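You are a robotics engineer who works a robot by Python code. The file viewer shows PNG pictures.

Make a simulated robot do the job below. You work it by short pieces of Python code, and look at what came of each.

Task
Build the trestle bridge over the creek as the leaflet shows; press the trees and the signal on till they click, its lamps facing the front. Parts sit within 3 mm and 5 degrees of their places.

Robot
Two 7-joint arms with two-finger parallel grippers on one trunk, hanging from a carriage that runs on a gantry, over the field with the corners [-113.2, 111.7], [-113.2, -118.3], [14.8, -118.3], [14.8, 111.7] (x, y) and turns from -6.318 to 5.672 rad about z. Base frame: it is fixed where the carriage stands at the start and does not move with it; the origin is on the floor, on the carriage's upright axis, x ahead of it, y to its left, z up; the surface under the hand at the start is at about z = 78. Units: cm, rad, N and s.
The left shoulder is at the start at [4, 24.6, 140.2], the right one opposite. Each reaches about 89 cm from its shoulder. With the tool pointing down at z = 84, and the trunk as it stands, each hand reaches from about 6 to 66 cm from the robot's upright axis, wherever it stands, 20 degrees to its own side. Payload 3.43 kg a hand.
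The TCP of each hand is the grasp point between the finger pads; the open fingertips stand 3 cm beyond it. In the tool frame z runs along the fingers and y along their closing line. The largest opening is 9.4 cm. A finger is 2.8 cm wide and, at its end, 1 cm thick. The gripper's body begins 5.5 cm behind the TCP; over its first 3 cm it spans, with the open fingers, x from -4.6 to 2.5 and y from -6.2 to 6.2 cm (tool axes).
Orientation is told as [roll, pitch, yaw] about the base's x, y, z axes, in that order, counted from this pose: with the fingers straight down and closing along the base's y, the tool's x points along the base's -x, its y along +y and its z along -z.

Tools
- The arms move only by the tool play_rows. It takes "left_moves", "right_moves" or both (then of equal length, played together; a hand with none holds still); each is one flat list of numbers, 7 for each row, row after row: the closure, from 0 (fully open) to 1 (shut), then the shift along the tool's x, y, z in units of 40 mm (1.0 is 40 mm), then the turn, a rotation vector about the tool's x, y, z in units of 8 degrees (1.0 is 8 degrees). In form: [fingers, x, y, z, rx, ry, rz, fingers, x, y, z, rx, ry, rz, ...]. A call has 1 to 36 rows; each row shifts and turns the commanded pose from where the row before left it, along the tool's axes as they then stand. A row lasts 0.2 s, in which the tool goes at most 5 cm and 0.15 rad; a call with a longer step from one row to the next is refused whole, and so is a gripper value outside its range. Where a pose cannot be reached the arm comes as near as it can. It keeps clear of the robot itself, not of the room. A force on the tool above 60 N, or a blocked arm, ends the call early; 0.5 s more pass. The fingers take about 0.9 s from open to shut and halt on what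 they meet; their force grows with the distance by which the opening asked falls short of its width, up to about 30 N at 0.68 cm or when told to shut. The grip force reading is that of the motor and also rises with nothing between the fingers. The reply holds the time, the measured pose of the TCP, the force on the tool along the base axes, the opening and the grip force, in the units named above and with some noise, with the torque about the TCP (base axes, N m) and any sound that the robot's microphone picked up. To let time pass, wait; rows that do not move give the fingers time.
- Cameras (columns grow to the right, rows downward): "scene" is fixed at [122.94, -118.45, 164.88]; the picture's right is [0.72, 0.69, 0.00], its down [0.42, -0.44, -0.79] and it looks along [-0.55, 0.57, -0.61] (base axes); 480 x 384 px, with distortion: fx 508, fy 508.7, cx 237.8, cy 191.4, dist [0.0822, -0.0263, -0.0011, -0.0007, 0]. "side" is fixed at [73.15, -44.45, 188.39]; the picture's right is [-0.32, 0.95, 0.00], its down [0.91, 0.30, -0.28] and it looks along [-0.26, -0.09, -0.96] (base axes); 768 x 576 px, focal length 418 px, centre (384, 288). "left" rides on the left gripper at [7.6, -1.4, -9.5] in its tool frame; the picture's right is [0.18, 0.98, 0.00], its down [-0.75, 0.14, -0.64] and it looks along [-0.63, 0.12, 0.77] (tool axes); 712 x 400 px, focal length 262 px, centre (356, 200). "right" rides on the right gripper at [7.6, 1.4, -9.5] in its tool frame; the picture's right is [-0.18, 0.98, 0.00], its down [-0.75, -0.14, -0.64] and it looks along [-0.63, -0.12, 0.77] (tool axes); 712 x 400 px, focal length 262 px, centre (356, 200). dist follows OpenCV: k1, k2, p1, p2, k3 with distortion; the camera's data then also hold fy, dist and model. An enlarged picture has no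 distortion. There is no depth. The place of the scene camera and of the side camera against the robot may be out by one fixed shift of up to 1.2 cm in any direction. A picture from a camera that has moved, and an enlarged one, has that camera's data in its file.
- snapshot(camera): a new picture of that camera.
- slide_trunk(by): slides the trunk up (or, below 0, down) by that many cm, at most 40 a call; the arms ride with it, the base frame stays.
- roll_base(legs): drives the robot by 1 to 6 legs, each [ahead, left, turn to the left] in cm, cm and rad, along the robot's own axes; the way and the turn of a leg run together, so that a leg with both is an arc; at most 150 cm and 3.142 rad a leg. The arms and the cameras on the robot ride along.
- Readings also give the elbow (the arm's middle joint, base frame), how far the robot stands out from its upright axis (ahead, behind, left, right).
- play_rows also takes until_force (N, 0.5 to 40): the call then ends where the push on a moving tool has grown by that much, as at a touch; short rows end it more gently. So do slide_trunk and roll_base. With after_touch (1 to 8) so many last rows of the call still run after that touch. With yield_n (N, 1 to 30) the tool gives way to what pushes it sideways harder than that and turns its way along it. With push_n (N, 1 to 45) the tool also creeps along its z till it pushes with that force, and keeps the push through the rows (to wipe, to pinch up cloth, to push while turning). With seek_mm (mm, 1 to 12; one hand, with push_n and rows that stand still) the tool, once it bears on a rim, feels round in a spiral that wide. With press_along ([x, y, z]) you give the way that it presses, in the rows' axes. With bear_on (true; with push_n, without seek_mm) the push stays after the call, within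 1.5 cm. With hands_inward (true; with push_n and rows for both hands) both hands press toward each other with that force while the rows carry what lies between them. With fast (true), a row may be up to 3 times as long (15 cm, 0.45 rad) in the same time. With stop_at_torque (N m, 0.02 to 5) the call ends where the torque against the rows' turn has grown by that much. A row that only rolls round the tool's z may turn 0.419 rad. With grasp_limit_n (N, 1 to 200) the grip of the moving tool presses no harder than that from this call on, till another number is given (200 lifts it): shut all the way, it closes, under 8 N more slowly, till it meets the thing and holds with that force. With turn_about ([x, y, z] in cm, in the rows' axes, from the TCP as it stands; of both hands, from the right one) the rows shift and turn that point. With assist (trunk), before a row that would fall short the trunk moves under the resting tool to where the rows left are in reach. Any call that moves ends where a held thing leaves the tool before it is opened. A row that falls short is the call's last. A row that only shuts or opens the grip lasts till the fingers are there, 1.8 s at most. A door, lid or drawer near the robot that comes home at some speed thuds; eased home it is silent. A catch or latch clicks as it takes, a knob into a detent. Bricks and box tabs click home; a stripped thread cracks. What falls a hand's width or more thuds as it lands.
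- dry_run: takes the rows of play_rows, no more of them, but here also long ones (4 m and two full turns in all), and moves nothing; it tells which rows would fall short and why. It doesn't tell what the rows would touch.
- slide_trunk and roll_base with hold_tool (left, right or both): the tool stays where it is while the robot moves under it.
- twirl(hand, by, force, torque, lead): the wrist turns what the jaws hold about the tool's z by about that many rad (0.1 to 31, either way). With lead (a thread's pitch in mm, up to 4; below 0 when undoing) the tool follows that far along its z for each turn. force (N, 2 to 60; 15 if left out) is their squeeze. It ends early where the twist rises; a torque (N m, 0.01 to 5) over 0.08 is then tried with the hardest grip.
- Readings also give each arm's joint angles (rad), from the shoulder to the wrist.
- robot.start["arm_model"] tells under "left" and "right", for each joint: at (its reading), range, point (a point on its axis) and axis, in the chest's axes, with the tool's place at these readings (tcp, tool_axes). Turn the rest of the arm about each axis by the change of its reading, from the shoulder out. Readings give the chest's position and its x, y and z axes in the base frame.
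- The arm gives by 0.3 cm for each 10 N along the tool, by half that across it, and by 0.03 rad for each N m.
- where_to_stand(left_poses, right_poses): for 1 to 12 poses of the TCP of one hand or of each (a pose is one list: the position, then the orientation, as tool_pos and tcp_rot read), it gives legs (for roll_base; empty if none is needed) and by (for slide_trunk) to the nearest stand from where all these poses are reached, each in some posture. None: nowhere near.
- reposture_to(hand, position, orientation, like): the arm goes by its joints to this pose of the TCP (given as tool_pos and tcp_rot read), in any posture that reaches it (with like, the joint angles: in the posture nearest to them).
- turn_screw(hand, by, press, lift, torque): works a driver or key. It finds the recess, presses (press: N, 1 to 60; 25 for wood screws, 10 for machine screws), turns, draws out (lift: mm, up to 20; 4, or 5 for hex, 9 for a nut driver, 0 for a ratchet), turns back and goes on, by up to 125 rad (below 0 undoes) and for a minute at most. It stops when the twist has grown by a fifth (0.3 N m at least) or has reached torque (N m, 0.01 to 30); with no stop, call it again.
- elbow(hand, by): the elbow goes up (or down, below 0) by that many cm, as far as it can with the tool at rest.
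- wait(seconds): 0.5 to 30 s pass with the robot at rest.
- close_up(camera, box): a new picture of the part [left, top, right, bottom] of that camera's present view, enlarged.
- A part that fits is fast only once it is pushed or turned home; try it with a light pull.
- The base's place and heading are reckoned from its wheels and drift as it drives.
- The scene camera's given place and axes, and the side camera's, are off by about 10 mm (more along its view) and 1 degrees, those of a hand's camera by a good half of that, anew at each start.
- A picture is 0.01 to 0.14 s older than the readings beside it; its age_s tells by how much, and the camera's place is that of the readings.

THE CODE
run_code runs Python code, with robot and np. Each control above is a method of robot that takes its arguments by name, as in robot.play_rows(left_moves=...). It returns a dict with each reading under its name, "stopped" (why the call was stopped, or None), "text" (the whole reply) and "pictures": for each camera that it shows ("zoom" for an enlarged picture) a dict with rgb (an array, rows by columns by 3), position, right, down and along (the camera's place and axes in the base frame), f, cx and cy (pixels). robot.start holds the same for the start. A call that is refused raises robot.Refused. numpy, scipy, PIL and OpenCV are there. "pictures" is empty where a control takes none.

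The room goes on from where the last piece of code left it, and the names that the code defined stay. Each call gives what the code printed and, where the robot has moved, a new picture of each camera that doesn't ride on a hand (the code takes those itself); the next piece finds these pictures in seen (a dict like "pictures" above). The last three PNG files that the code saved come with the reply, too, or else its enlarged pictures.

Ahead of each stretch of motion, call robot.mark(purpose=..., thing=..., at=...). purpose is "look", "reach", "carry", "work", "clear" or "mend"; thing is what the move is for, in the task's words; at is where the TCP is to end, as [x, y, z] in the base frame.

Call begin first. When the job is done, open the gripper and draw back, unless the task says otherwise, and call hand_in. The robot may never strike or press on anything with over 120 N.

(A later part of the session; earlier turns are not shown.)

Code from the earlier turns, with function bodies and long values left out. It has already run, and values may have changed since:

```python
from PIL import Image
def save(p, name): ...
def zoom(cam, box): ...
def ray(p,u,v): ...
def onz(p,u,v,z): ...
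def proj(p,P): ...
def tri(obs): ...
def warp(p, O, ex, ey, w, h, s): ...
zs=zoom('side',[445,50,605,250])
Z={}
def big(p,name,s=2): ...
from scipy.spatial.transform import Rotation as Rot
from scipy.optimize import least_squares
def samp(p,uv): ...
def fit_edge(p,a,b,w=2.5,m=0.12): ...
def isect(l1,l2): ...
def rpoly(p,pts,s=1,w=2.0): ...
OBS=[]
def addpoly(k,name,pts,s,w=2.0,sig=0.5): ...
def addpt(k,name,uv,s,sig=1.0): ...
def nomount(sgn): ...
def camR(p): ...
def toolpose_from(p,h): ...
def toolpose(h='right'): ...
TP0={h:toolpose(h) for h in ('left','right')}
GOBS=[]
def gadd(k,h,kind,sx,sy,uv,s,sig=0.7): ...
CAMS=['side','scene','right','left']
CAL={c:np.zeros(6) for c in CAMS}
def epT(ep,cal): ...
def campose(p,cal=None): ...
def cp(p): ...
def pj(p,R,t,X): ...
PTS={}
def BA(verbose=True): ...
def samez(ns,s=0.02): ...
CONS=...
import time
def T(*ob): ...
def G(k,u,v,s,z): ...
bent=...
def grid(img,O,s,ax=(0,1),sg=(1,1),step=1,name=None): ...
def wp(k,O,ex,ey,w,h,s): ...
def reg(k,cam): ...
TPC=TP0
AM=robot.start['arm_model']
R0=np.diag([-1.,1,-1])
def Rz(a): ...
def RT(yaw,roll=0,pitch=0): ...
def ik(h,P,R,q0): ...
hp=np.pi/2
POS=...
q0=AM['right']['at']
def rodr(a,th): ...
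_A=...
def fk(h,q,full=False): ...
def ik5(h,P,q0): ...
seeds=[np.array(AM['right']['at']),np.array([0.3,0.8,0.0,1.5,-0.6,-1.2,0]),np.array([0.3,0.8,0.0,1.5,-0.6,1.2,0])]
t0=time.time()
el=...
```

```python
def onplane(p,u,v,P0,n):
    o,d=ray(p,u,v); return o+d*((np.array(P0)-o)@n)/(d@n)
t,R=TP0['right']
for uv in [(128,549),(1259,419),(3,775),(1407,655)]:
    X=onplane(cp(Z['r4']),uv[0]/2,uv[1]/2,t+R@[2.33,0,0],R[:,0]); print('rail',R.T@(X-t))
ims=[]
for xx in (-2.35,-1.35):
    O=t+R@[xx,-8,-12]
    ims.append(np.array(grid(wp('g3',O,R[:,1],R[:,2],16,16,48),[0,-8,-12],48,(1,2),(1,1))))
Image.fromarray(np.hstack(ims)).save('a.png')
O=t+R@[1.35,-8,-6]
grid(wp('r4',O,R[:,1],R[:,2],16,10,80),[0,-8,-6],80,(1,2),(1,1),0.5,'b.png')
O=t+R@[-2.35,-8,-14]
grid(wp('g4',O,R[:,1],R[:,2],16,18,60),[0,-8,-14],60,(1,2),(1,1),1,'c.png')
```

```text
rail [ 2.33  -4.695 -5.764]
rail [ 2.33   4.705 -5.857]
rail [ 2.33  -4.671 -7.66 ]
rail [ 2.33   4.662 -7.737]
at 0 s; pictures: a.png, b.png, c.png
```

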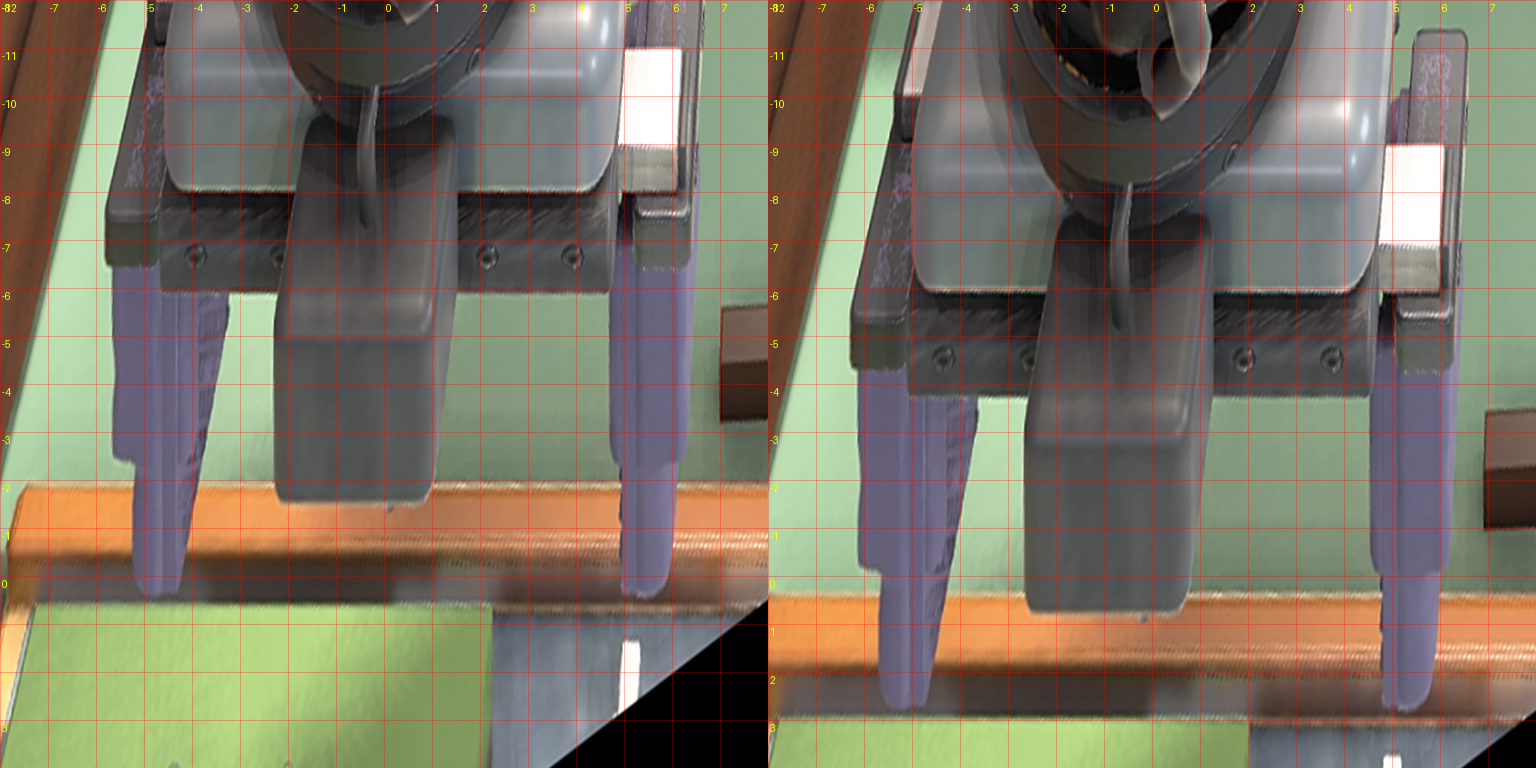

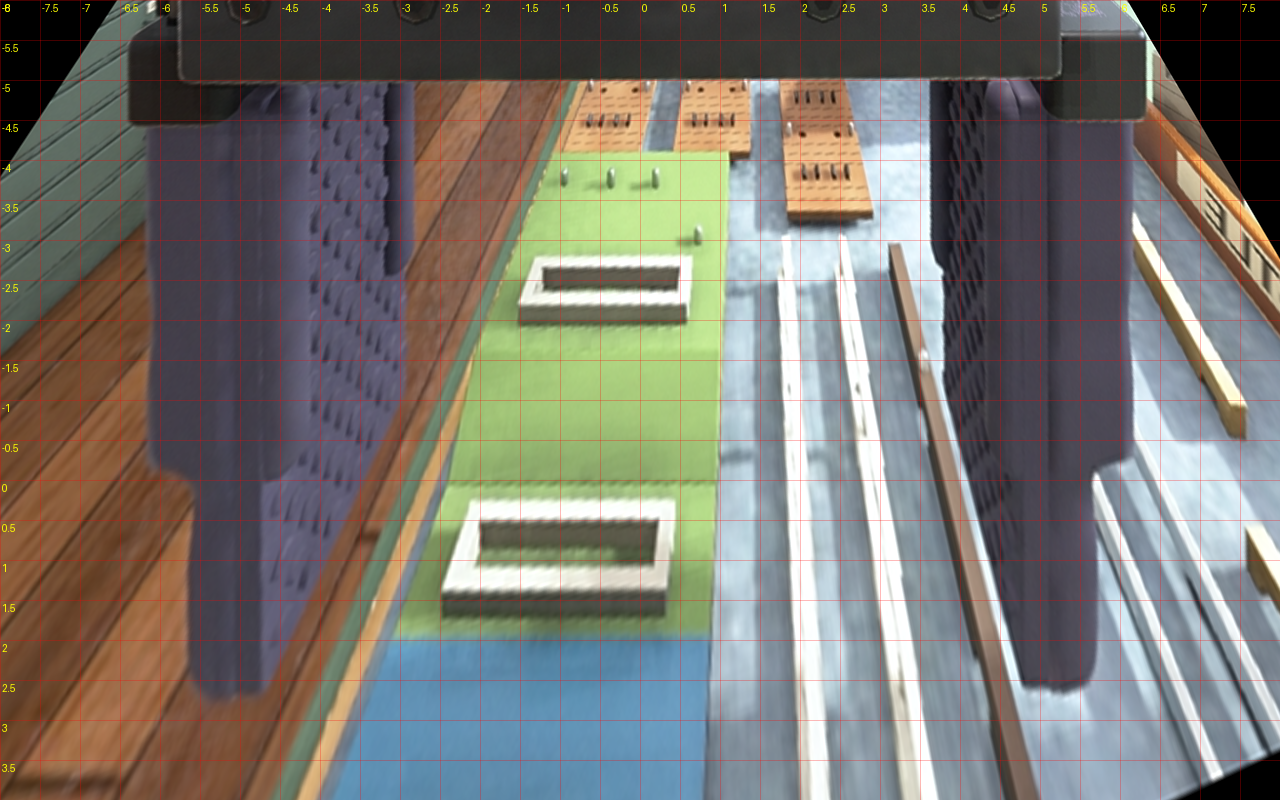

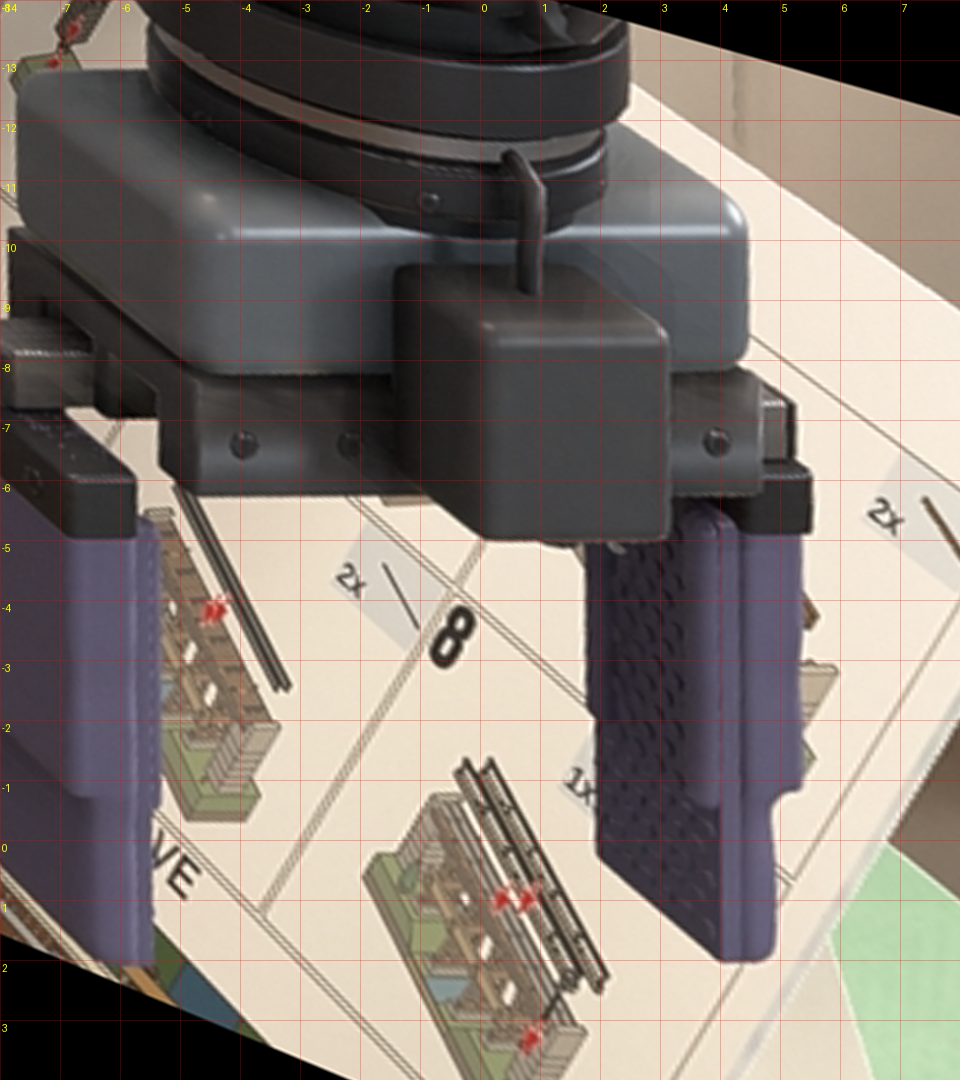

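```python
LOG=[]
def state(r=None,tag=''):
    global CUR,TPC,LAST
    p=robot.snapshot(camera='right')['pictures']['right']; CUR=toolpose_from(p,'right'); TPC={'right':CUR,'left':toolpose('left')}
    e=Rot.from_matrix(CUR[1]@R0).as_euler('xyz')
    s=f"{tag} pos {np.round(CUR[0],2)} rpy {np.round(e,4)}"
    if r is not None:
        LAST=r; LOG.append((r['right_tool_pos'],r['right_tcp_rot'],CUR[0],e))
        s+=f" F {r['right_contact_force']} w {r['right_grip_width']} g {r['right_grasp_force']} t {r['clock']} stop {r['stopped']}"
        extra=[l for l in r['text'].split('\n') if not any(l.startswith(x) for x in ('clock','left_','right_','trunk','robot x','stands','chest','at '))]
        if extra: s+=' | '+' / '.join(extra)
    print(s)
robot.mark(purpose='reach',thing='tree',at=[44.8,-24.6,83.0])
r=robot.slide_trunk(by=7.0); state(r)
th=0.9; d=np.array([14.3,-23.0]); v=(Rz(-th/2)[:2,:2]@d)/np.sinc(th/2/np.pi)
r=robot.roll_base(legs=[[float(v[0]),float(v[1]),th]]); state(r); print(r['text'])
p=robot.snapshot(camera='right')['pictures']['right']; big(p,'a.png',2)
```

```text
pos [ 36.82 -54.91 116.32] rpy [-0.001 -0.    -0.   ] F [0.1, -0.2, 0.4] w 9.44 g 0.0 t 1.4 stop None
 pos [ 80.25 -29.08 116.44] rpy [0.001 0.001 0.892] F [-0.5, -0.1, 0.0] w 9.44 g 0.0 t 4.2 stop None
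clock: 4.2
left_tool_pos: [46.52, 15.49, 112.21]
left_tcp_rot: [0.0, 0.002, 0.892]
left_contact_force: [0.1, -0.3, 0.4]
left_moment: [-0.01, -0.03, 0.02]
left_grip_width: 9.42
left_grasp_force: 0.2
left_joint angles: [0.461, -0.195, -0.517, 1.511, 0.161, -2.009, 0.4]
left_elbow: [14.62, 3.24, 118.95]
right_tool_pos: [80.39, -29.05, 116.48]
right_tcp_rot: [-0.001, -0.002, 0.891]
right_contact_force: [-0.5, -0.1, 0.0]
right_moment: [-0.02, 0.03, -0.02]
right_grip_width: 9.44
right_grasp_force: 0.0
right_joint angles: [-0.492, 1.74, 0.218, 1.772, -1.267, 0.091, 1.845]
right_elbow: [65.29, -52.04, 151.38]
trunk travel left (down, up): [-70.5, 7.6]
robot x, y, heading: [14.41, -23.35, 0.889]
stands out: [55.4, 9.4, 31.4, 64.6]
chest position: [14.29, -23.4, 147.19]
chest axes: [[0.6275, 0.7786, 0.0], [-0.7786, 0.6275, 0.0002], [0.0001, -0.0001, 1.0]]
at 4 s; pictures: scene, side, a.png
```

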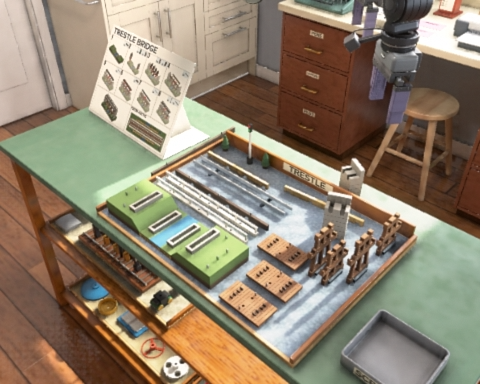

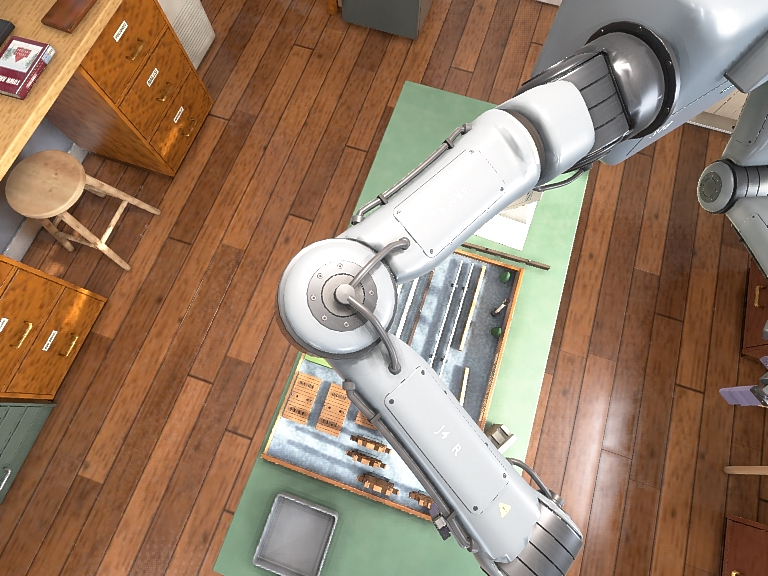

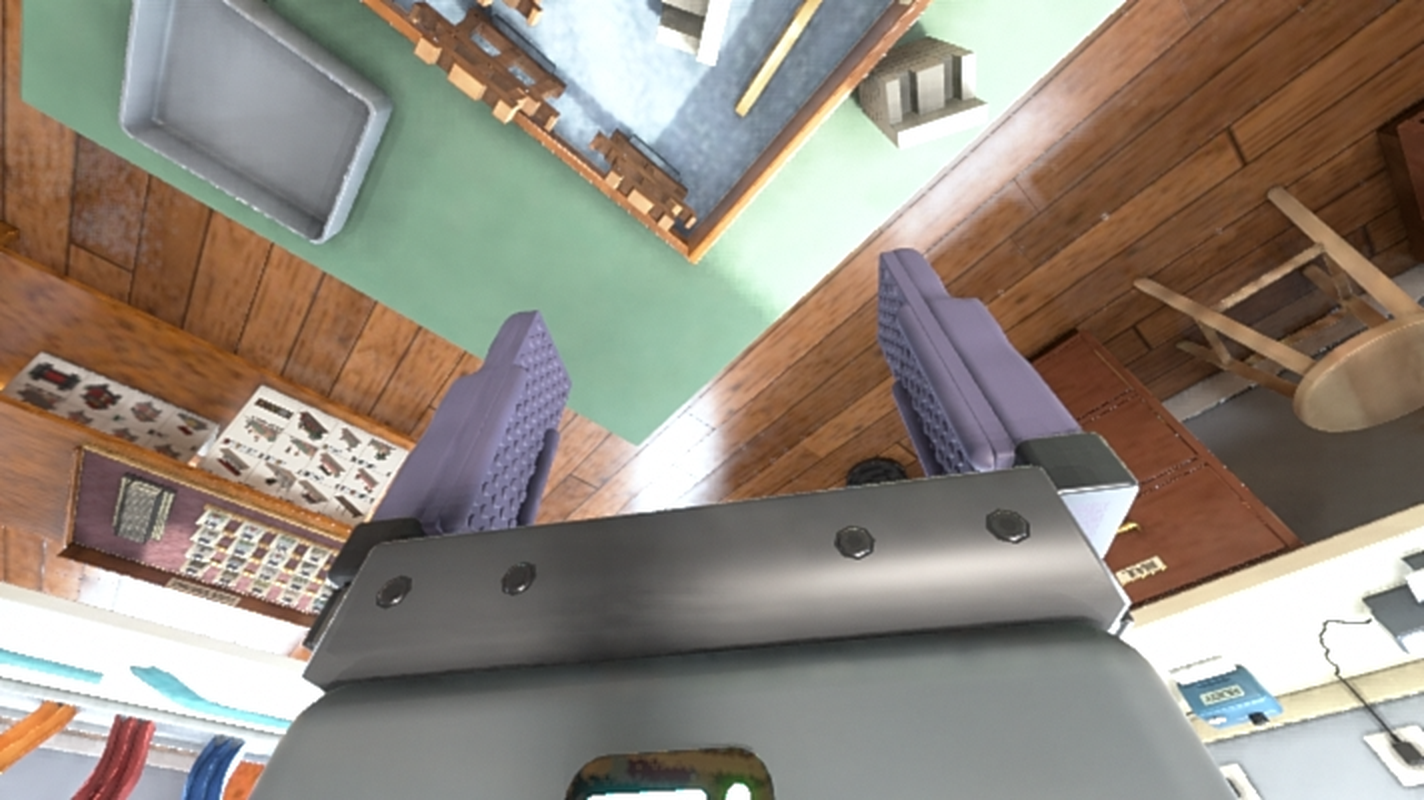

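```python
EP=1; CUR_EP=1; NP=[0]
def shot(cam,box,name=None,s=None,key=None):
    p=zoom(cam,box); NP[0]+=1; k=key or f'p{NP[0]}'; Z[k]=p; reg(k,cam)
    if name: big(p,name,s or (3 if cam=='scene' else 2))
    return k
print(shot('right',[195,0,505,174],'a.png'), shot('scene',[345,45,445,125],'b.png'), shot('scene',[85,25,225,160],'c.png'))
```

```text
p1 p2 p3
at 4 s; pictures: a.png, b.png, c.png
```

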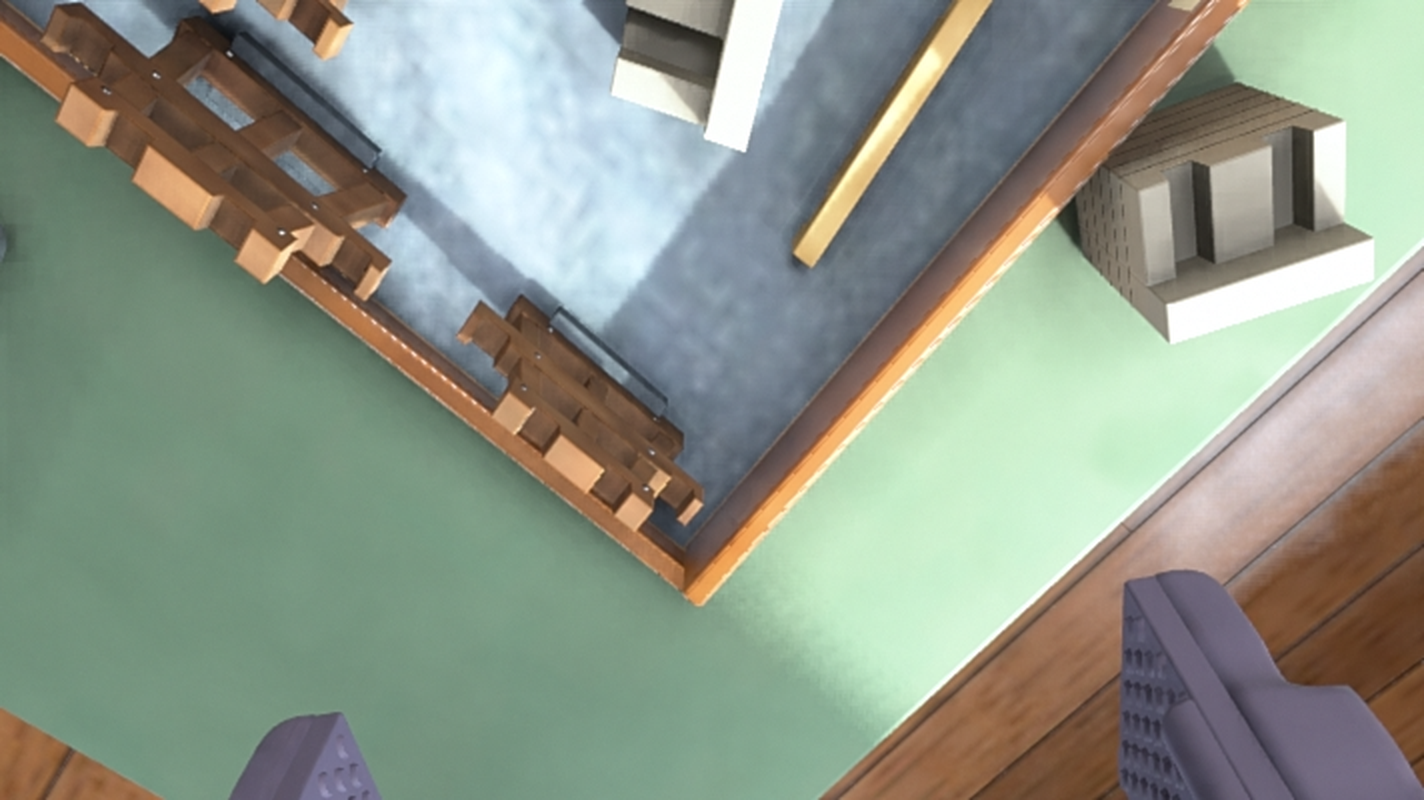

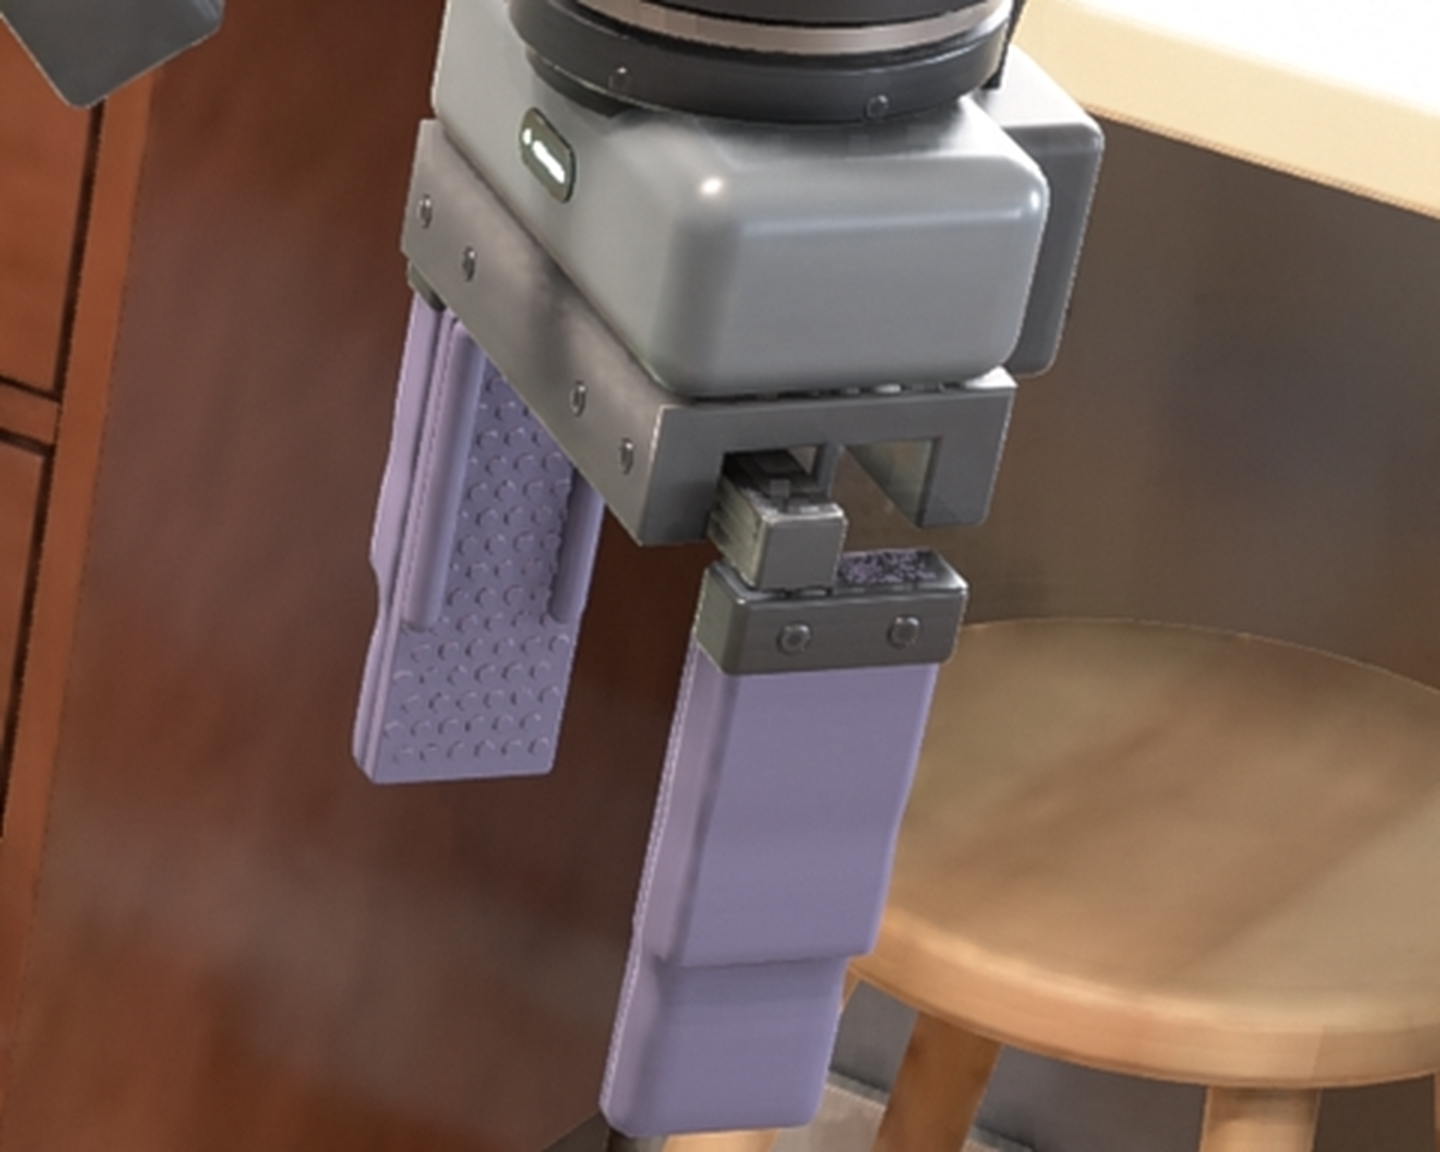

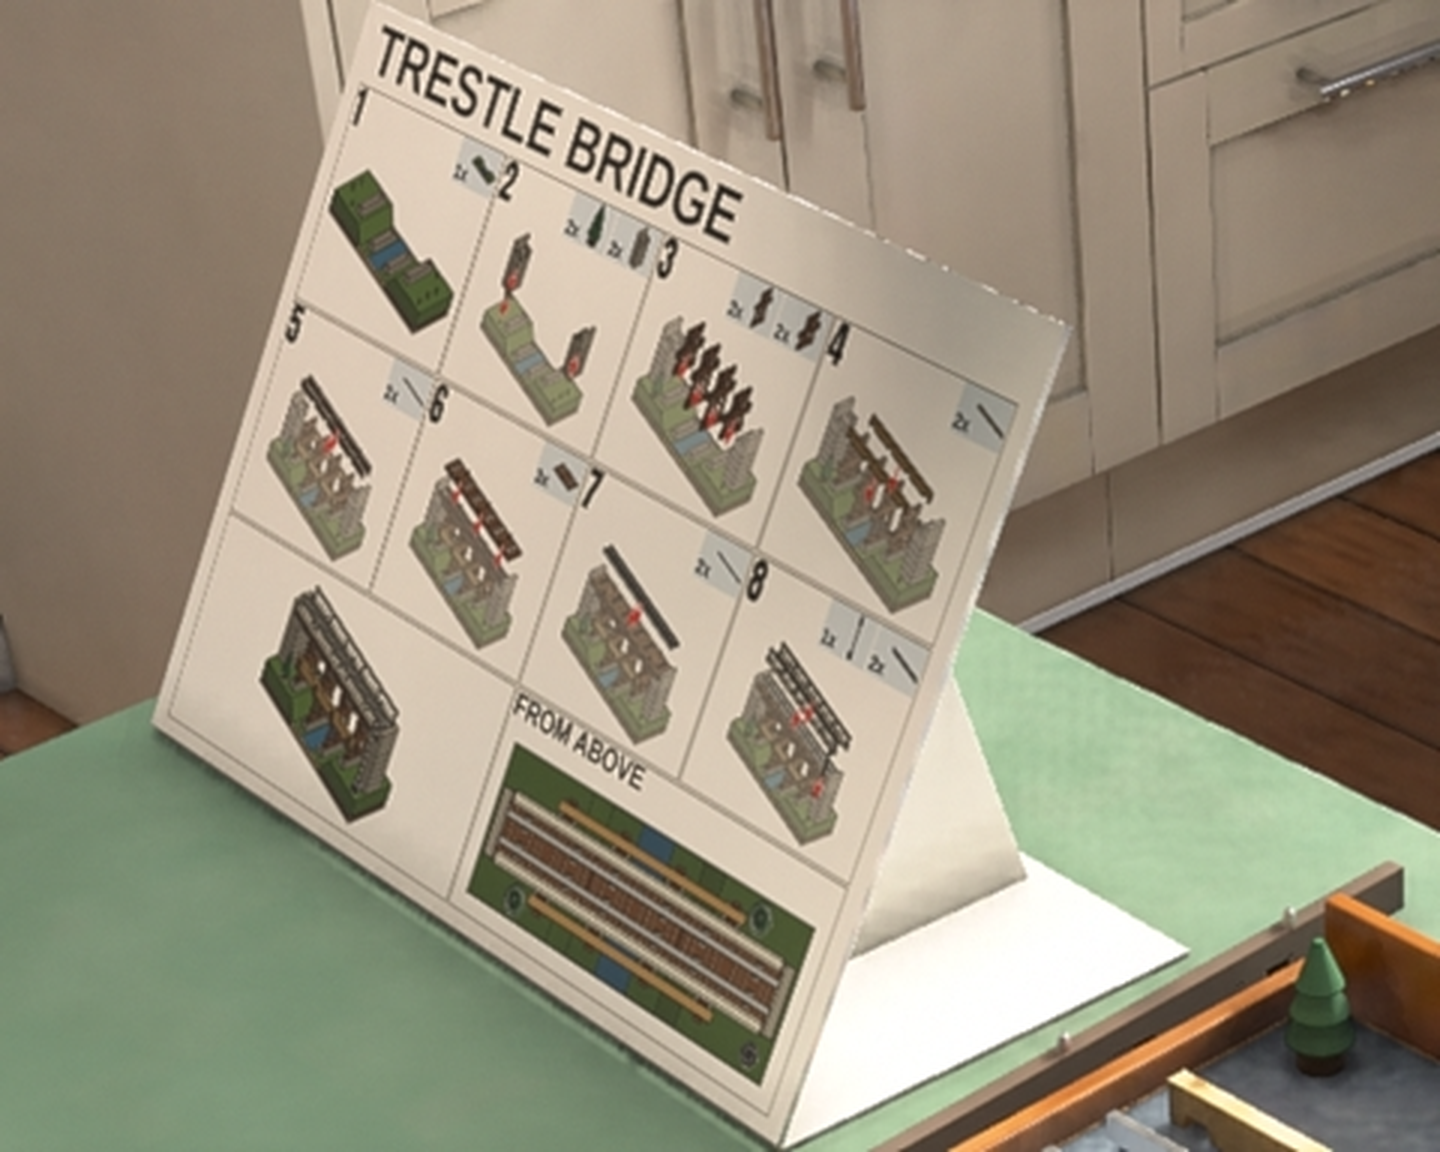

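```python
for b,v in bent.items():
    addpoly('s4',b+'m',v[0],2,1.5,0.7); addpoly('c1',b+'m',v[1],3,1.0,0.7)
addpoly('p1','A2w',[(1374,238),(1374,279),(1171,344),(1168,302)],2,1.5,0.7)
addpoly('p1','B4m',[(559,433),(605,470),(588,492),(544,457)],2,1.5,0.8)
addpoly('p1','B3m',[(148,146),(214,196),(198,231),(133,180)],2,1.5,0.8)
addpt('p1','A1w2',(746,153),2,0.8); addpt('p1','A1w3',(705,138),2,0.8)
for kind,sy,uv in [('b',1,(426,211)),('a',1,(469,263)),('a',-1,(578,398)),('b',-1,(626,455))]: gadd('p2','right',kind,1,sy,uv,3)
gadd('p2','right','f',1,1,(375,783),3,1.5); gadd('p2','right','f',-1,1,(552,772),3,1.5)
import inspect
# faster BA with sparse jacobian
from scipy.sparse import lil_matrix
def BA(verbose=True):
    cnt={}
    for k,n,uv,s in OBS: cnt.setdefault(n,set()).add((Z[k]['cam'],tuple(np.round(Z[k]['position'],0))))
    names=sorted(n for n in cnt if len(cnt[n])>1); ix={n:i for i,n in enumerate(names)}
    for n in names:
        if n not in PTS: PTS[n]=tri([(cp(Z[k]),*uv) for k,m,uv,s in OBS if m==n])[0]
    grp={}
    for k,n,uv,s in OBS:
        if n in ix: grp.setdefault(k,[]).append((ix[n],uv,s,n))
    grp={k:(np.array([a[0] for a in v]),np.array([a[1] for a in v]),np.array([a[2] for a in v]),[a[3] for a in v]) for k,v in grp.items()}
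    # each standstill of the hand gets its own small pose error
    stops=sorted(set((Z[k]['ep'],)+tuple(np.round(Z[k]['tp']['right'][0],2)) for k in list(grp)+[g[0] for g in GOBS]))
    sid={k:stops.index((Z[k]['ep'],)+tuple(np.round(Z[k]['tp']['right'][0],2))) for k in list(grp)+[g[0] for g in GOBS]}
    keys=CAMS+['g','ep']; sz=np.cumsum([0]+[len(CAL[k]) for k in keys]); ns=len(stops)
    x0=np.concatenate([CAL[k] for k in keys]+[np.zeros(6*ns)]+[PTS[n] for n in names])
    def un(x): return {k:x[sz[i]:sz[i+1]] for i,k in enumerate(keys)}, x[sz[-1]:sz[-1]+6*ns].reshape(-1,6), x[sz[-1]+6*ns:].reshape(-1,3)
    def res(x,detail=False):
        cal,E,X=un(x); out=[]; det={}; cc={}; RE=Rot.from_rotvec(E[:,3:]).as_matrix()
        def P(k):
            if k not in cc:
                R,t=campose(Z[k],cal)
                if Z[k]['cam']=='right':
                    t0=Z[k]['tp']['right'][0]; R=RE[sid[k]]@R; t=t0+RE[sid[k]]@(t-t0)+E[sid[k],:3]
                cc[k]=(R,t)
            return cc[k]
        for k,(i,uv,s,nm) in grp.items():
            e=pj(Z[k],*P(k),X[i])-uv; out.append((e/s[:,None]).ravel()); det[k]=(e,nm)
        g=cal['g']; ge=[]; ET={e:epT(e,cal) for e in (0,1)}
        for k,h,kind,sx,sy,uv,s in GOBS:
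            loc={'a':[sx*g[0],sy*g[1],g[3]],'b':[sx*g[0],sy*g[2],g[3]],'f':[sx*g[4],sy*g[5],g[6]]}[kind]
            t,R=Z[k]['tp'][h]; Re,te=ET[Z[k]['ep']]; W=Re@(t+R@loc)+te
            if h=='right': W=t+RE[sid[k]]@(W-t)+E[sid[k],:3]
            e=pj(Z[k],*P(k),W)-uv; out.append(e/s); ge.append(e)
        for c in CAMS:
            a,b=(1.2,0.02) if c in('side','scene') else (0.5,0.012); out.append(cal[c]/np.array([a,a,a,b,b,b]))
        out.append([(g[5]-4.71)/0.05,(g[6]-2.93)/0.02]); out.append(cal['ep']/[2,2,0.03]); out.append((E/SIGP).ravel())
        D={n:X[i] for n,i in ix.items()}
        for f in CONS: out.append(np.atleast_1d(f(D)))
        return (det,ge) if detail else np.concatenate(out)
    f0=res(x0); S=np.zeros((len(f0),len(x0)),bool)
    for j in range(len(x0)):
        x=x0.copy(); x[j]+=1e-3; S[:,j]=res(x)!=f0
    from scipy.optimize._numdiff import approx_derivative, group_columns
    from scipy.sparse import csr_matrix
    Ss=csr_matrix(S); gr=group_columns(Ss)
    jac=lambda x: approx_derivative(res,x,method='2-point',abs_step=1e-6,sparsity=(Ss,gr)).toarray()
    r=least_squares(res,x0,jac=jac,loss='soft_l1',f_scale=2.0,x_scale='jac',max_nfev=20)
    cal,E,X=un(r.x); CAL.update({k:v.copy() for k,v in cal.items()}); PTS.update({n:X[i].copy() for n,i in ix.items()})
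    if verbose:
        det,ge=res(r.x,True); print('cost',r.cost,len(r.fun))
        print({k:round(float(np.sqrt((e**2).mean())),2) for k,(e,n) in det.items()})
        print('bad',[(k,n[i],np.round(e[i],1)) for k,(e,n) in det.items() for i in range(len(n)) if np.abs(e[i]).max()>2])
        print('grip',np.round(np.abs(ge).max(1),1))
        sd=np.sqrt(np.diag(np.linalg.inv(r.jac.T@r.jac)))
        for i,k in enumerate(keys): print(k,np.round(CAL[k]*[1,1,1,1e3,1e3,1e3] if k in CAMS else CAL[k],4),'sd',np.round(sd[sz[i]:sz[i+1]]*([1,1,1,1e3,1e3,1e3] if k in CAMS else 1),4))
        for s,e in zip(stops,E): print('stop',np.array(s),e*[1,1,1,1e3,1e3,1e3])
SIGP=np.array([0.03,0.03,0.03,0.001,0.001,0.001])
t0=time.time(); BA(); print(time.time()-t0)
for n in ['T1','T2','SG','S1i0','S4i2','B3m0','A2w0']: print(n,PTS[n])
print('leaflet',T(('p3',1073,326,3),('p3',1073,326,3)) if 0 else '')
zs['cam']='side'; zs['ep']=0; Z['zs']=zs
print(T(('zs',430,433,1),('p3',1073,326,3)),T(('zs',187,511,1),('p3',783,1146,3)),T(('s3',1168,247,2),('p3',1189,950,3)))
```

```text
cost 50.49574603966221 499
{'s1': 0.15, 's2': 0.27, 'c2': 0.3, 'r1': 0.13, 'r2': 0.31, 's6': 0.16, 'c5': 0.27, 's5': 0.12, 'c3': 0.26, 's3': 0.63, 'c4': 0.53, 'r3': 1.15, 's4': 0.21, 'c1': 0.28, 'p1': 0.32}
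bad []
grip [0.3 0.2 0.2 0.2 0.3 0.7 0.3 0.5 0.3 0.1 0.4 0.1 0.3 0.4 0.1 0.7 0.2 0.6 0.7 1.7 0.5 3.6 0.6 2.5 0.6 0.8 1.1 0.1 0.3 0.2 0.2 0.9 0.9]
side [-0.213 -0.106  1.212  9.743 -4.683 -1.31 ] sd [0.125 0.1   0.143 1.138 1.334 1.926]
scene [ 0.76  -0.163 -0.936 -6.265 -1.438  0.641] sd [0.181 0.112 0.235 0.973 1.696 1.266]
right [-0.115  0.11  -0.852 -4.094  8.789 -2.987] sd [0.016 0.03  0.054 1.114 1.259 1.482]
left [ 0.149 -0.301  0.263  7.971 -3.489  1.499] sd [0.029 0.042 0.055 3.869 3.013 2.403]
g [ 2.446  2.167  3.957 -6.476  1.366  4.798  2.93 ] sd [0.028 0.009 0.012 0.049 0.021 0.025 0.02 ]
ep [-0.152 -0.117 -0.003] sd [0.082 0.162 0.002]
stop [  0.    36.94 -54.95 109.42] [-0.002  0.006  0.001  0.257 -0.035  0.212]
stop [  1.    80.25 -29.08 116.44] [-0.     0.     0.013  0.046 -0.231 -0.067]
2.8625636100769043
T1 [ 29.437 -25.887  84.419]
T2 [ 44.478 -24.318  84.349]
SG [ 39.438 -25.669  92.49 ]
S1i0 [ 36.417 -65.751  84.634]
S4i2 [ 58.705 -57.854  84.631]
B3m0 [ 87.128 -42.531  91.076]
A2w0 [ 67.75  -16.489  89.262]
leaflet 
(array([ 19.16, -26.79, 104.45]), 0.3) (array([ 18.36, -41.86,  78.33]), 0.8) (array([ 19.29, -22.8 ,  78.28]), 0.5)
at 4 s; pictures: none, as the robot has not moved
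```

```python
GRIP=[0.0]
def clo(w): return float(np.clip(1-w/9.42,0,1))
def plan(wps,v=4.2,om=0.13,blend=4.0,start=None,ease=(2.0,2.5)):
    # wps: list of (pos, R or None, closure or None)
    p0,Ra=start or CUR; P=[np.array(p0,float)]; Rs=[Ra]; C=[GRIP[0]]
    for w in wps:
        w=list(w)+[None]*(3-len(w)); P.append(np.array(w[0],float)); Rs.append(Rs[-1] if w[1] is None else w[1]); C.append(C[-1] if w[2] is None else w[2])
    P=np.array(P); n=len(P)-1; L=np.linalg.norm(np.diff(P,axis=0),axis=1)+1e-9
    rv=[Rot.from_matrix(Rs[i+1]@Rs[i].T).as_rotvec() for i in range(n)]
    def at(u):
        i=min(int(u),n-1); f=u-i; return P[i]+(P[i+1]-P[i])*f
    us=np.linspace(0,n,200*n+1); pts=np.array([at(u) for u in us])
    for i in range(1,n):
        b=blend[i-1] if hasattr(blend,'__len__') else blend
        fa=min(0.5,b/L[i-1]); fb=min(0.5,b/L[i]); A=at(i-fa); B=at(i+fb); m=(us>=i-fa)&(us<=i+fb)
        t=np.where(us[m]<=i,(us[m]-(i-fa))/fa*0.5,0.5+(us[m]-i)/fb*0.5)[:,None]; pts[m]=(1-t)**2*A+2*t*(1-t)*P[i]+t*t*B
    seg=np.minimum(us.astype(int),n-1); fr=us-seg
    ang=np.array([np.linalg.norm(r) for r in rv])[seg[:-1]]/200
    ds=np.maximum(np.linalg.norm(np.diff(pts,axis=0),axis=1)/v,ang/om)+1e-9; s=np.r_[0,np.cumsum(ds)]
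    N=int(np.ceil(s[-1]+(ease[0]+ease[1])/2*min(1,s[-1])))
    N=max(N,1); tt=(np.arange(N)+0.5); w=np.minimum(1,np.minimum(tt/ease[0],(N-tt)/ease[1])); w=np.cumsum(w)/w.sum()*s[-1]
    uu=np.interp(w,s,us); rows=[]; pp,Rp=P[0],Rs[0]
    for u in uu:
        i=min(int(u),n-1); f=u-i; pn=np.array([np.interp(u,us,pts[:,k]) for k in range(3)]); Rn=Rot.from_rotvec(rv[i]*f).as_matrix()@Rs[i]
        c=C[i]+(C[i+1]-C[i])*f
        rows.append([c,*(Rp.T@(pn-pp)/4),*(np.degrees(Rot.from_matrix(Rp.T@Rn).as_rotvec())/8)]); pp,Rp=pn,Rn
    return rows
def flat(rows): return [float(x) for r in rows for x in r]
def dry(rows): print('dry:',robot.dry_run(right_moves=flat(rows))['text'][:600])
def play(rows,tag='',**kw):
    assert len(rows)<=36,len(rows)
    r=robot.play_rows(right_moves=flat(rows),**kw); GRIP[0]=rows[-1][0]; state(r,tag); return r
def still(n=1,c=None): return [[GRIP[0] if c is None else c,0,0,0,0,0,0] for _ in range(n)]
def Ry(a): return Rot.from_rotvec([0,a,0]).as_matrix()
def Rx(a): return Rot.from_rotvec([a,0,0]).as_matrix()
def err(P,R): print('  err pos',np.round(CUR[0]-P,3),'rot mrad',np.round(Rot.from_matrix(CUR[1]@R.T).as_rotvec()*1e3,1))
Rg=Ry(np.radians(5))@RT(hp)
t2=PTS['T2']; FL=79.15
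Pg=np.array([t2[0],t2[1]-0.45,FL+1.35])-2.25*Rg[:,2]
Ph=Pg+[0,0,6.5]
rows=plan([(Ph+[3,0,7],Rg,clo(3.6)),(Ph,)],blend=6); print(len(rows),Pg); dry(rows)
robot.mark(purpose='reach',thing='tree',at=Pg.round(1).tolist())
play(rows); err(Ph,Rg); print(LAST['right_joint angles'],LAST['right_elbow'])
p=robot.snapshot(camera='right')['pictures']['right']; big(p,'a.png',2)
```

```text
14 [ 44.674 -24.768  82.741]
dry: right hand would fall short: row 9, 10, 11, 12, 13, 14 (row 9: joint 1 at its end (1 is at the shoulder); short by 2.5 cm and 0.035 rad; another posture of the arm reaches the last pose; with assist the robot looks for a place from which the rows are in reach)
 pos [ 56.15 -25.71 101.5 ] rpy [0.063 0.003 1.394] F [0.3, 0.8, -0.4] w 4.74 g 0.2 t 6.7 stop None | right hand out of reach, approached as far as the arm can: row 9 (row 9: joint 1 at its end (1 is at the shoulder); short by 2.6 cm and 0.052 rad) / right joints allow a turn about the tool's z of: [0.873, -5.061]
  err pos [11.48  -0.94  12.261] rot mrad [  -5.6  -23.7 -177. ]
[-1.164, 2.398, 0.005, 2.257, -0.269, -0.305, 2.04] [68.89, -31.23, 154.13]
at 7 s; pictures: scene, side, a.png
```

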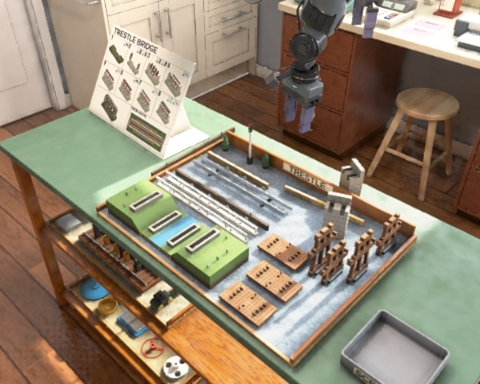

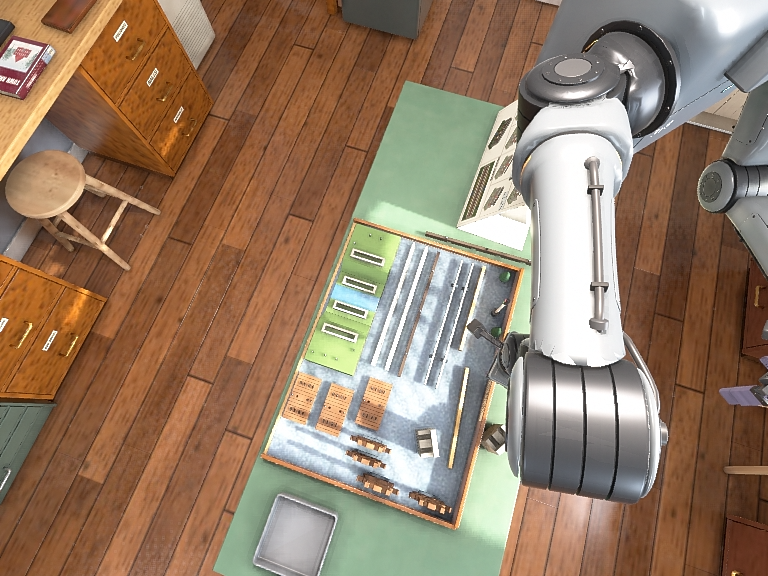

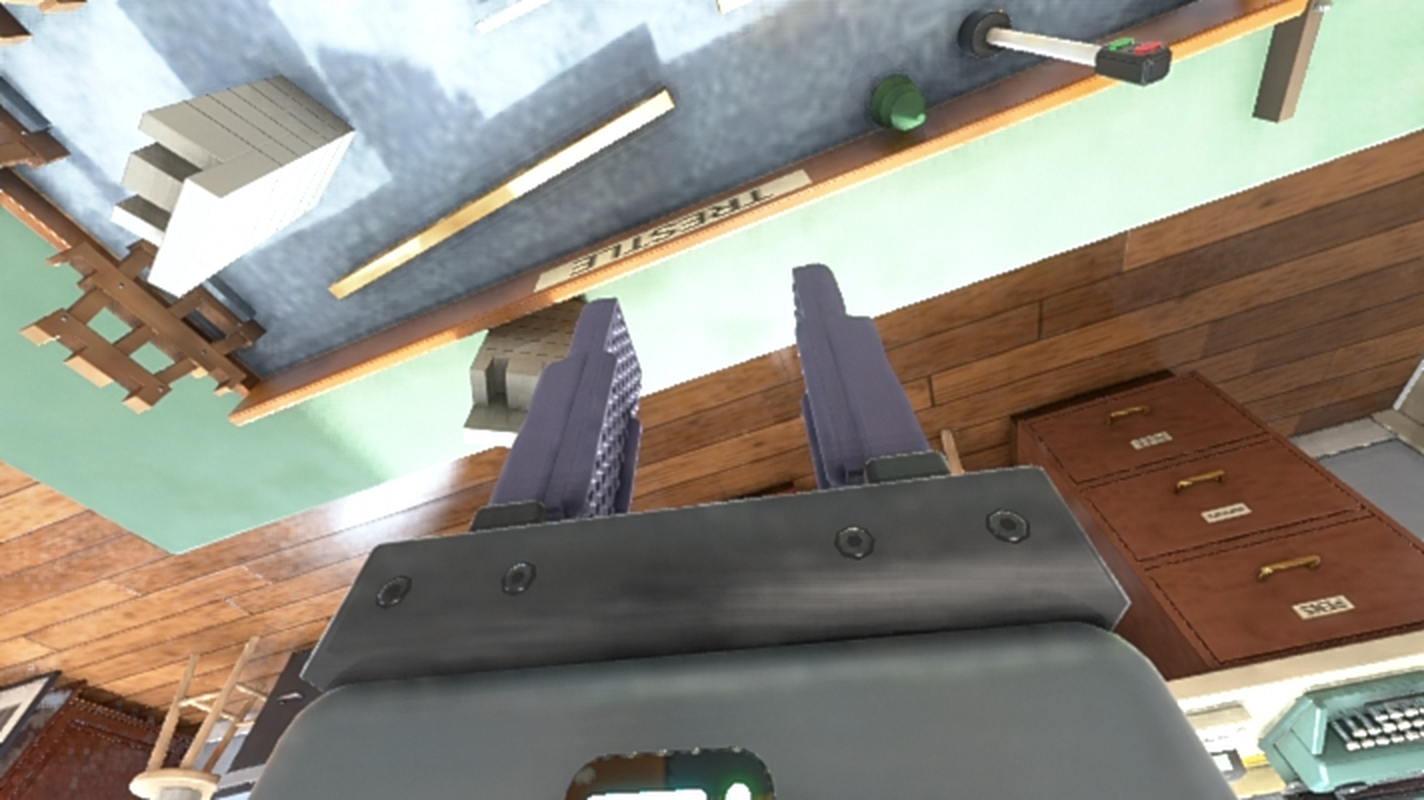

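```python
def chest():
    return np.array(LAST['chest position']), np.array(LAST['chest axes']).T
def ikfull(P,R,q0,w=0.3):
    tb,Rb=chest(); Pl=Rb.T@(np.array(P)-tb); Rl=Rb.T@R; rg=_A['right'][5]; mid=rg.mean(1); half=(rg[:,1]-rg[:,0])/2
    def f(q):
        p,r=fk('right',q); u=(q-mid)/half; return np.r_[p-Pl,30*Rot.from_matrix(r@Rl.T).as_rotvec(),w*u**4]
    def j(q):
        p,r,pts,axs=fk('right',q,True); u=(q-mid)/half; return np.vstack([np.cross(axs,p-pts).T,30*axs.T,np.diag(4*w*u**3/half)])
    r=least_squares(f,np.clip(q0,rg[:,0]+.01,rg[:,1]-.01),jac=j,bounds=(rg[:,0],rg[:,1]),max_nfev=200); q=r.x
    return q,np.linalg.norm(r.fun[:6]),np.minimum(q-rg[:,0],rg[:,1]-q).min(),Rb@fk('right',q,True)[2][3]+tb
rng=np.random.default_rng(0); rg=_A['right'][5]
for nm,P,R in [('cur',*CUR),('T2',Ph,Rg),('T1',[29.4,-25.9,83],RT(hp)),('peg',[34,-66.4,87],RT(0)),('B3',[87.5,-42,92],RT(hp)),('S1',[37,-61.8,93],RT(hp)),('mid',[47.5,-61.8,98],RT(0))]:
    sols=[]
    for i in range(14):
        q,e,m,el=ikfull(P,R,rng.uniform(rg[:,0],rg[:,1]))
        if e<0.1 and not any(np.abs(q-s[0]).max()<0.2 for s in sols): sols.append((q,m,el))
    for q,m,el in sols: print(nm,np.round(q,2),round(m,2),np.round(el))
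print(LAST['right_joint angles'])
```

```text
cur [ 1.67 -0.23  2.51  2.24  0.78 -0.38  2.43] 0.06 [ 52.  -6. 148.]
cur [ 0.83  1.37 -1.53  2.22 -1.06 -0.45  1.78] 0.29 [ 66. -50. 141.]
cur [-0.48  0.07  0.15  2.25  0.64 -1.87 -1.23] 0.13 [ 30. -48. 116.]
T2 [ 2.97  2.25  2.43  1.99 -1.02 -0.89  1.24] 0.0 [ 55. -53. 124.]
T2 [-0.61 -0.02  0.24  1.99 -1.01 -1.37  0.1 ] 0.38 [ 25. -49. 118.]
T2 [ 0.27  1.03 -1.29  2.01 -0.85 -0.77  1.44] 0.5 [ 61. -48. 128.]
T1 [-0.11  0.71 -1.33  1.86 -0.12 -1.15  0.82] 0.65 [ 50. -50. 120.]
T1 [ 2.81  2.49  2.03  1.86  0.08 -1.15  0.45] 0.07 [ 45. -53. 120.]
peg [-0.55  1.17 -1.7   1.63  0.74 -0.38  2.2 ] 0.6 [ 54. -61. 134.]
peg [ 2.32  1.98  1.8   1.64  0.65 -0.33  2.11] 0.59 [ 52. -63. 136.]
peg [ 0.2  -0.06  2.49  1.65  0.58 -1.43 -2.18] 0.07 [ 39. -32. 113.]
B3 [ 1.1   0.54  2.18  0.85  1.05 -0.08  2.55] 0.39 [ 66. -29. 133.]
B3 [ 0.64  1.24 -1.36  0.94 -0.85  0.16  0.61] 0.61 [ 66. -48. 137.]
B3 [ 0.16  0.5   0.95  0.94 -0.85 -1.37 -0.86] 0.61 [ 54. -42. 119.]
S1 [-1.06 -0.35  1.12  1.9  -1.11 -0.65 -0.74] 0.05 [ 12. -52. 130.]
S1 [-0.48  1.38 -1.75  1.94  0.75 -0.45  0.55] 0.57 [ 58. -60. 139.]
S1 [ 2.32  1.77  1.78  1.94  0.69 -0.43  0.51] 0.57 [ 57. -61. 140.]
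S1 [ 0.32 -0.21  2.57  1.97 -0.33 -1.59 -2.88] 0.0 [ 37. -26. 115.]
mid [ 2.32  1.44  1.82  2.04  0.6  -0.3   2.3 ] 0.48 [ 64. -56. 148.]
mid [-0.38  1.7  -1.72  2.04  0.55 -0.29  2.27] 0.47 [ 63. -57. 149.]
mid [-1.1  -0.01  1.11  1.97 -1.33 -0.61  1.31] 0.05 [ 19. -60. 131.]
mid [ 0.22 -0.24  2.19  2.05 -0.26 -1.74 -1.02] 0.17 [ 35. -28. 114.]
[-1.164, 2.398, 0.005, 2.257, -0.269, -0.305, 2.04]
at 7 s; pictures: none, as the robot has not moved
```

```python
qc=np.array(LAST['right_joint angles']); tb,Rb=chest()
Pv=Ph+[2,0,10]
qg,e,m,el=ikfull(Pv,Rg,[0.27,1.03,-1.29,2.01,-0.85,-0.77,1.44]); print(qg,e,m,el)
for f in np.linspace(0,1,9):
    p,r,pts,_=fk('right',qc+(qg-qc)*f,True); print(round(f,2),np.round(Rb@p+tb,1),np.round(Rb@r[:,2],2),np.round(Rb@pts[3]+tb))
```

```text
[ 0.774  1.178 -1.639  2.302 -1.058 -0.658  1.819] 0.003877885542906833 0.21083096848698712 [ 66.433 -46.034 135.741]
0.0 [ 56.4 -25.8 101.5] [-0.06  0.01 -1.  ] [ 69. -31. 154.]
0.12 [ 63.  -31.1 104.1] [ 0.08 -0.04 -1.  ] [ 69. -38. 157.]
0.25 [ 65.2 -35.9 105.3] [ 0.14 -0.08 -0.99] [ 67. -45. 158.]
0.38 [ 64.  -38.8 104.7] [ 0.13 -0.1  -0.99] [ 66. -51. 156.]
0.5 [ 60.7 -39.  102.8] [ 0.07 -0.09 -0.99] [ 64. -54. 152.]
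0.62 [ 56.4 -36.7 100.7] [-0.   -0.06 -1.  ] [ 64. -56. 147.]
0.75 [ 52.2 -32.8  99.3] [-0.07 -0.02 -1.  ] [ 64. -55. 142.]
0.88 [ 48.7 -28.5  98.8] [-0.1  -0.   -0.99] [ 65. -51. 138.]
1.0 [ 46.7 -24.8  99.2] [-0.09  0.   -1.  ] [ 66. -46. 136.]
at 7 s; pictures: none, as the robot has not moved
```

```python
def dry(rows):
    t=robot.dry_run(right_moves=flat(rows))['text']; ok='short' not in t
    if not ok: print('DRY:',t[:600])
    return ok,t
def play(rows,tag='',**kw):
    assert len(rows)<=36,len(rows)
    ok,t=dry(rows)
    if not ok: raise RuntimeError('dry run not clean')
    r=robot.play_rows(right_moves=flat(rows),**kw); GRIP[0]=rows[-1][0]; state(r,tag); return r
GRIP[0]=clo(4.74)
robot.mark(purpose='mend',thing='tree',at=CUR[0].round(1).tolist())
r=robot.elbow(hand='right',by=-15); state(r); print(LAST['right_joint angles'],LAST['right_elbow'])
rows=plan([(Ph+[2,0,7],Rg,clo(3.6)),(Ph,)],blend=5); print(dry(rows))
robot.mark(purpose='reach',thing='tree',at=Pg.round(1).tolist())
play(rows); err(Ph,Rg); print(LAST['right_joint angles'],LAST['right_elbow'])
p=robot.snapshot(camera='right')['pictures']['right']; big(p,'a.png',2)
```

```text
pos [ 56.18 -25.71 101.5 ] rpy [0.063 0.004 1.394] F [-0.2, 0.4, 0.0] w 4.74 g 0.1 t 7.1 stop None | right hand out of reach, approached as far as the arm can: row 1
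[-1.164, 2.396, 0.005, 2.257, -0.271, -0.305, 2.04] [68.67, -31.47, 154.51]
DRY: right hand would fall short: row 1, 2, 3, 4, 5, 6, 7 (row 1: joint 1 at its end (1 is at the shoulder); short by 0.9 cm and 0.017 rad; another posture of the arm reaches the last pose; with assist the robot looks for a place from which the rows are in reach)
(False, 'right hand would fall short: row 1, 2, 3, 4, 5, 6, 7 (row 1: joint 1 at its end (1 is at the shoulder); short by 0.9 cm and 0.017 rad; another posture of the arm reaches the last pose; with assist the robot looks for a place from which the rows are in reach)')
DRY: right hand would fall short: row 1, 2, 3, 4, 5, 6, 7 (row 1: joint 1 at its end (1 is at the shoulder); short by 0.9 cm and 0.017 rad; another posture of the arm reaches the last pose; with assist the robot looks for a place from which the rows are in reach)
Traceback (most recent call last):
  File "code26", line 16, in <module>
    play(rows); err(Ph,Rg); print(LAST['right_joint angles'],LAST['right_elbow'])
    ~~~~^^^^^^
  File "code26", line 9, in play
    if not ok: raise RuntimeError('dry run not clean')
               ^^^^^^^^^^^^^^^^^^^^^^^^^^^^^^^^^^^^^^^
RuntimeError: dry run not clean
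at 7 s; pictures: scene, side
```

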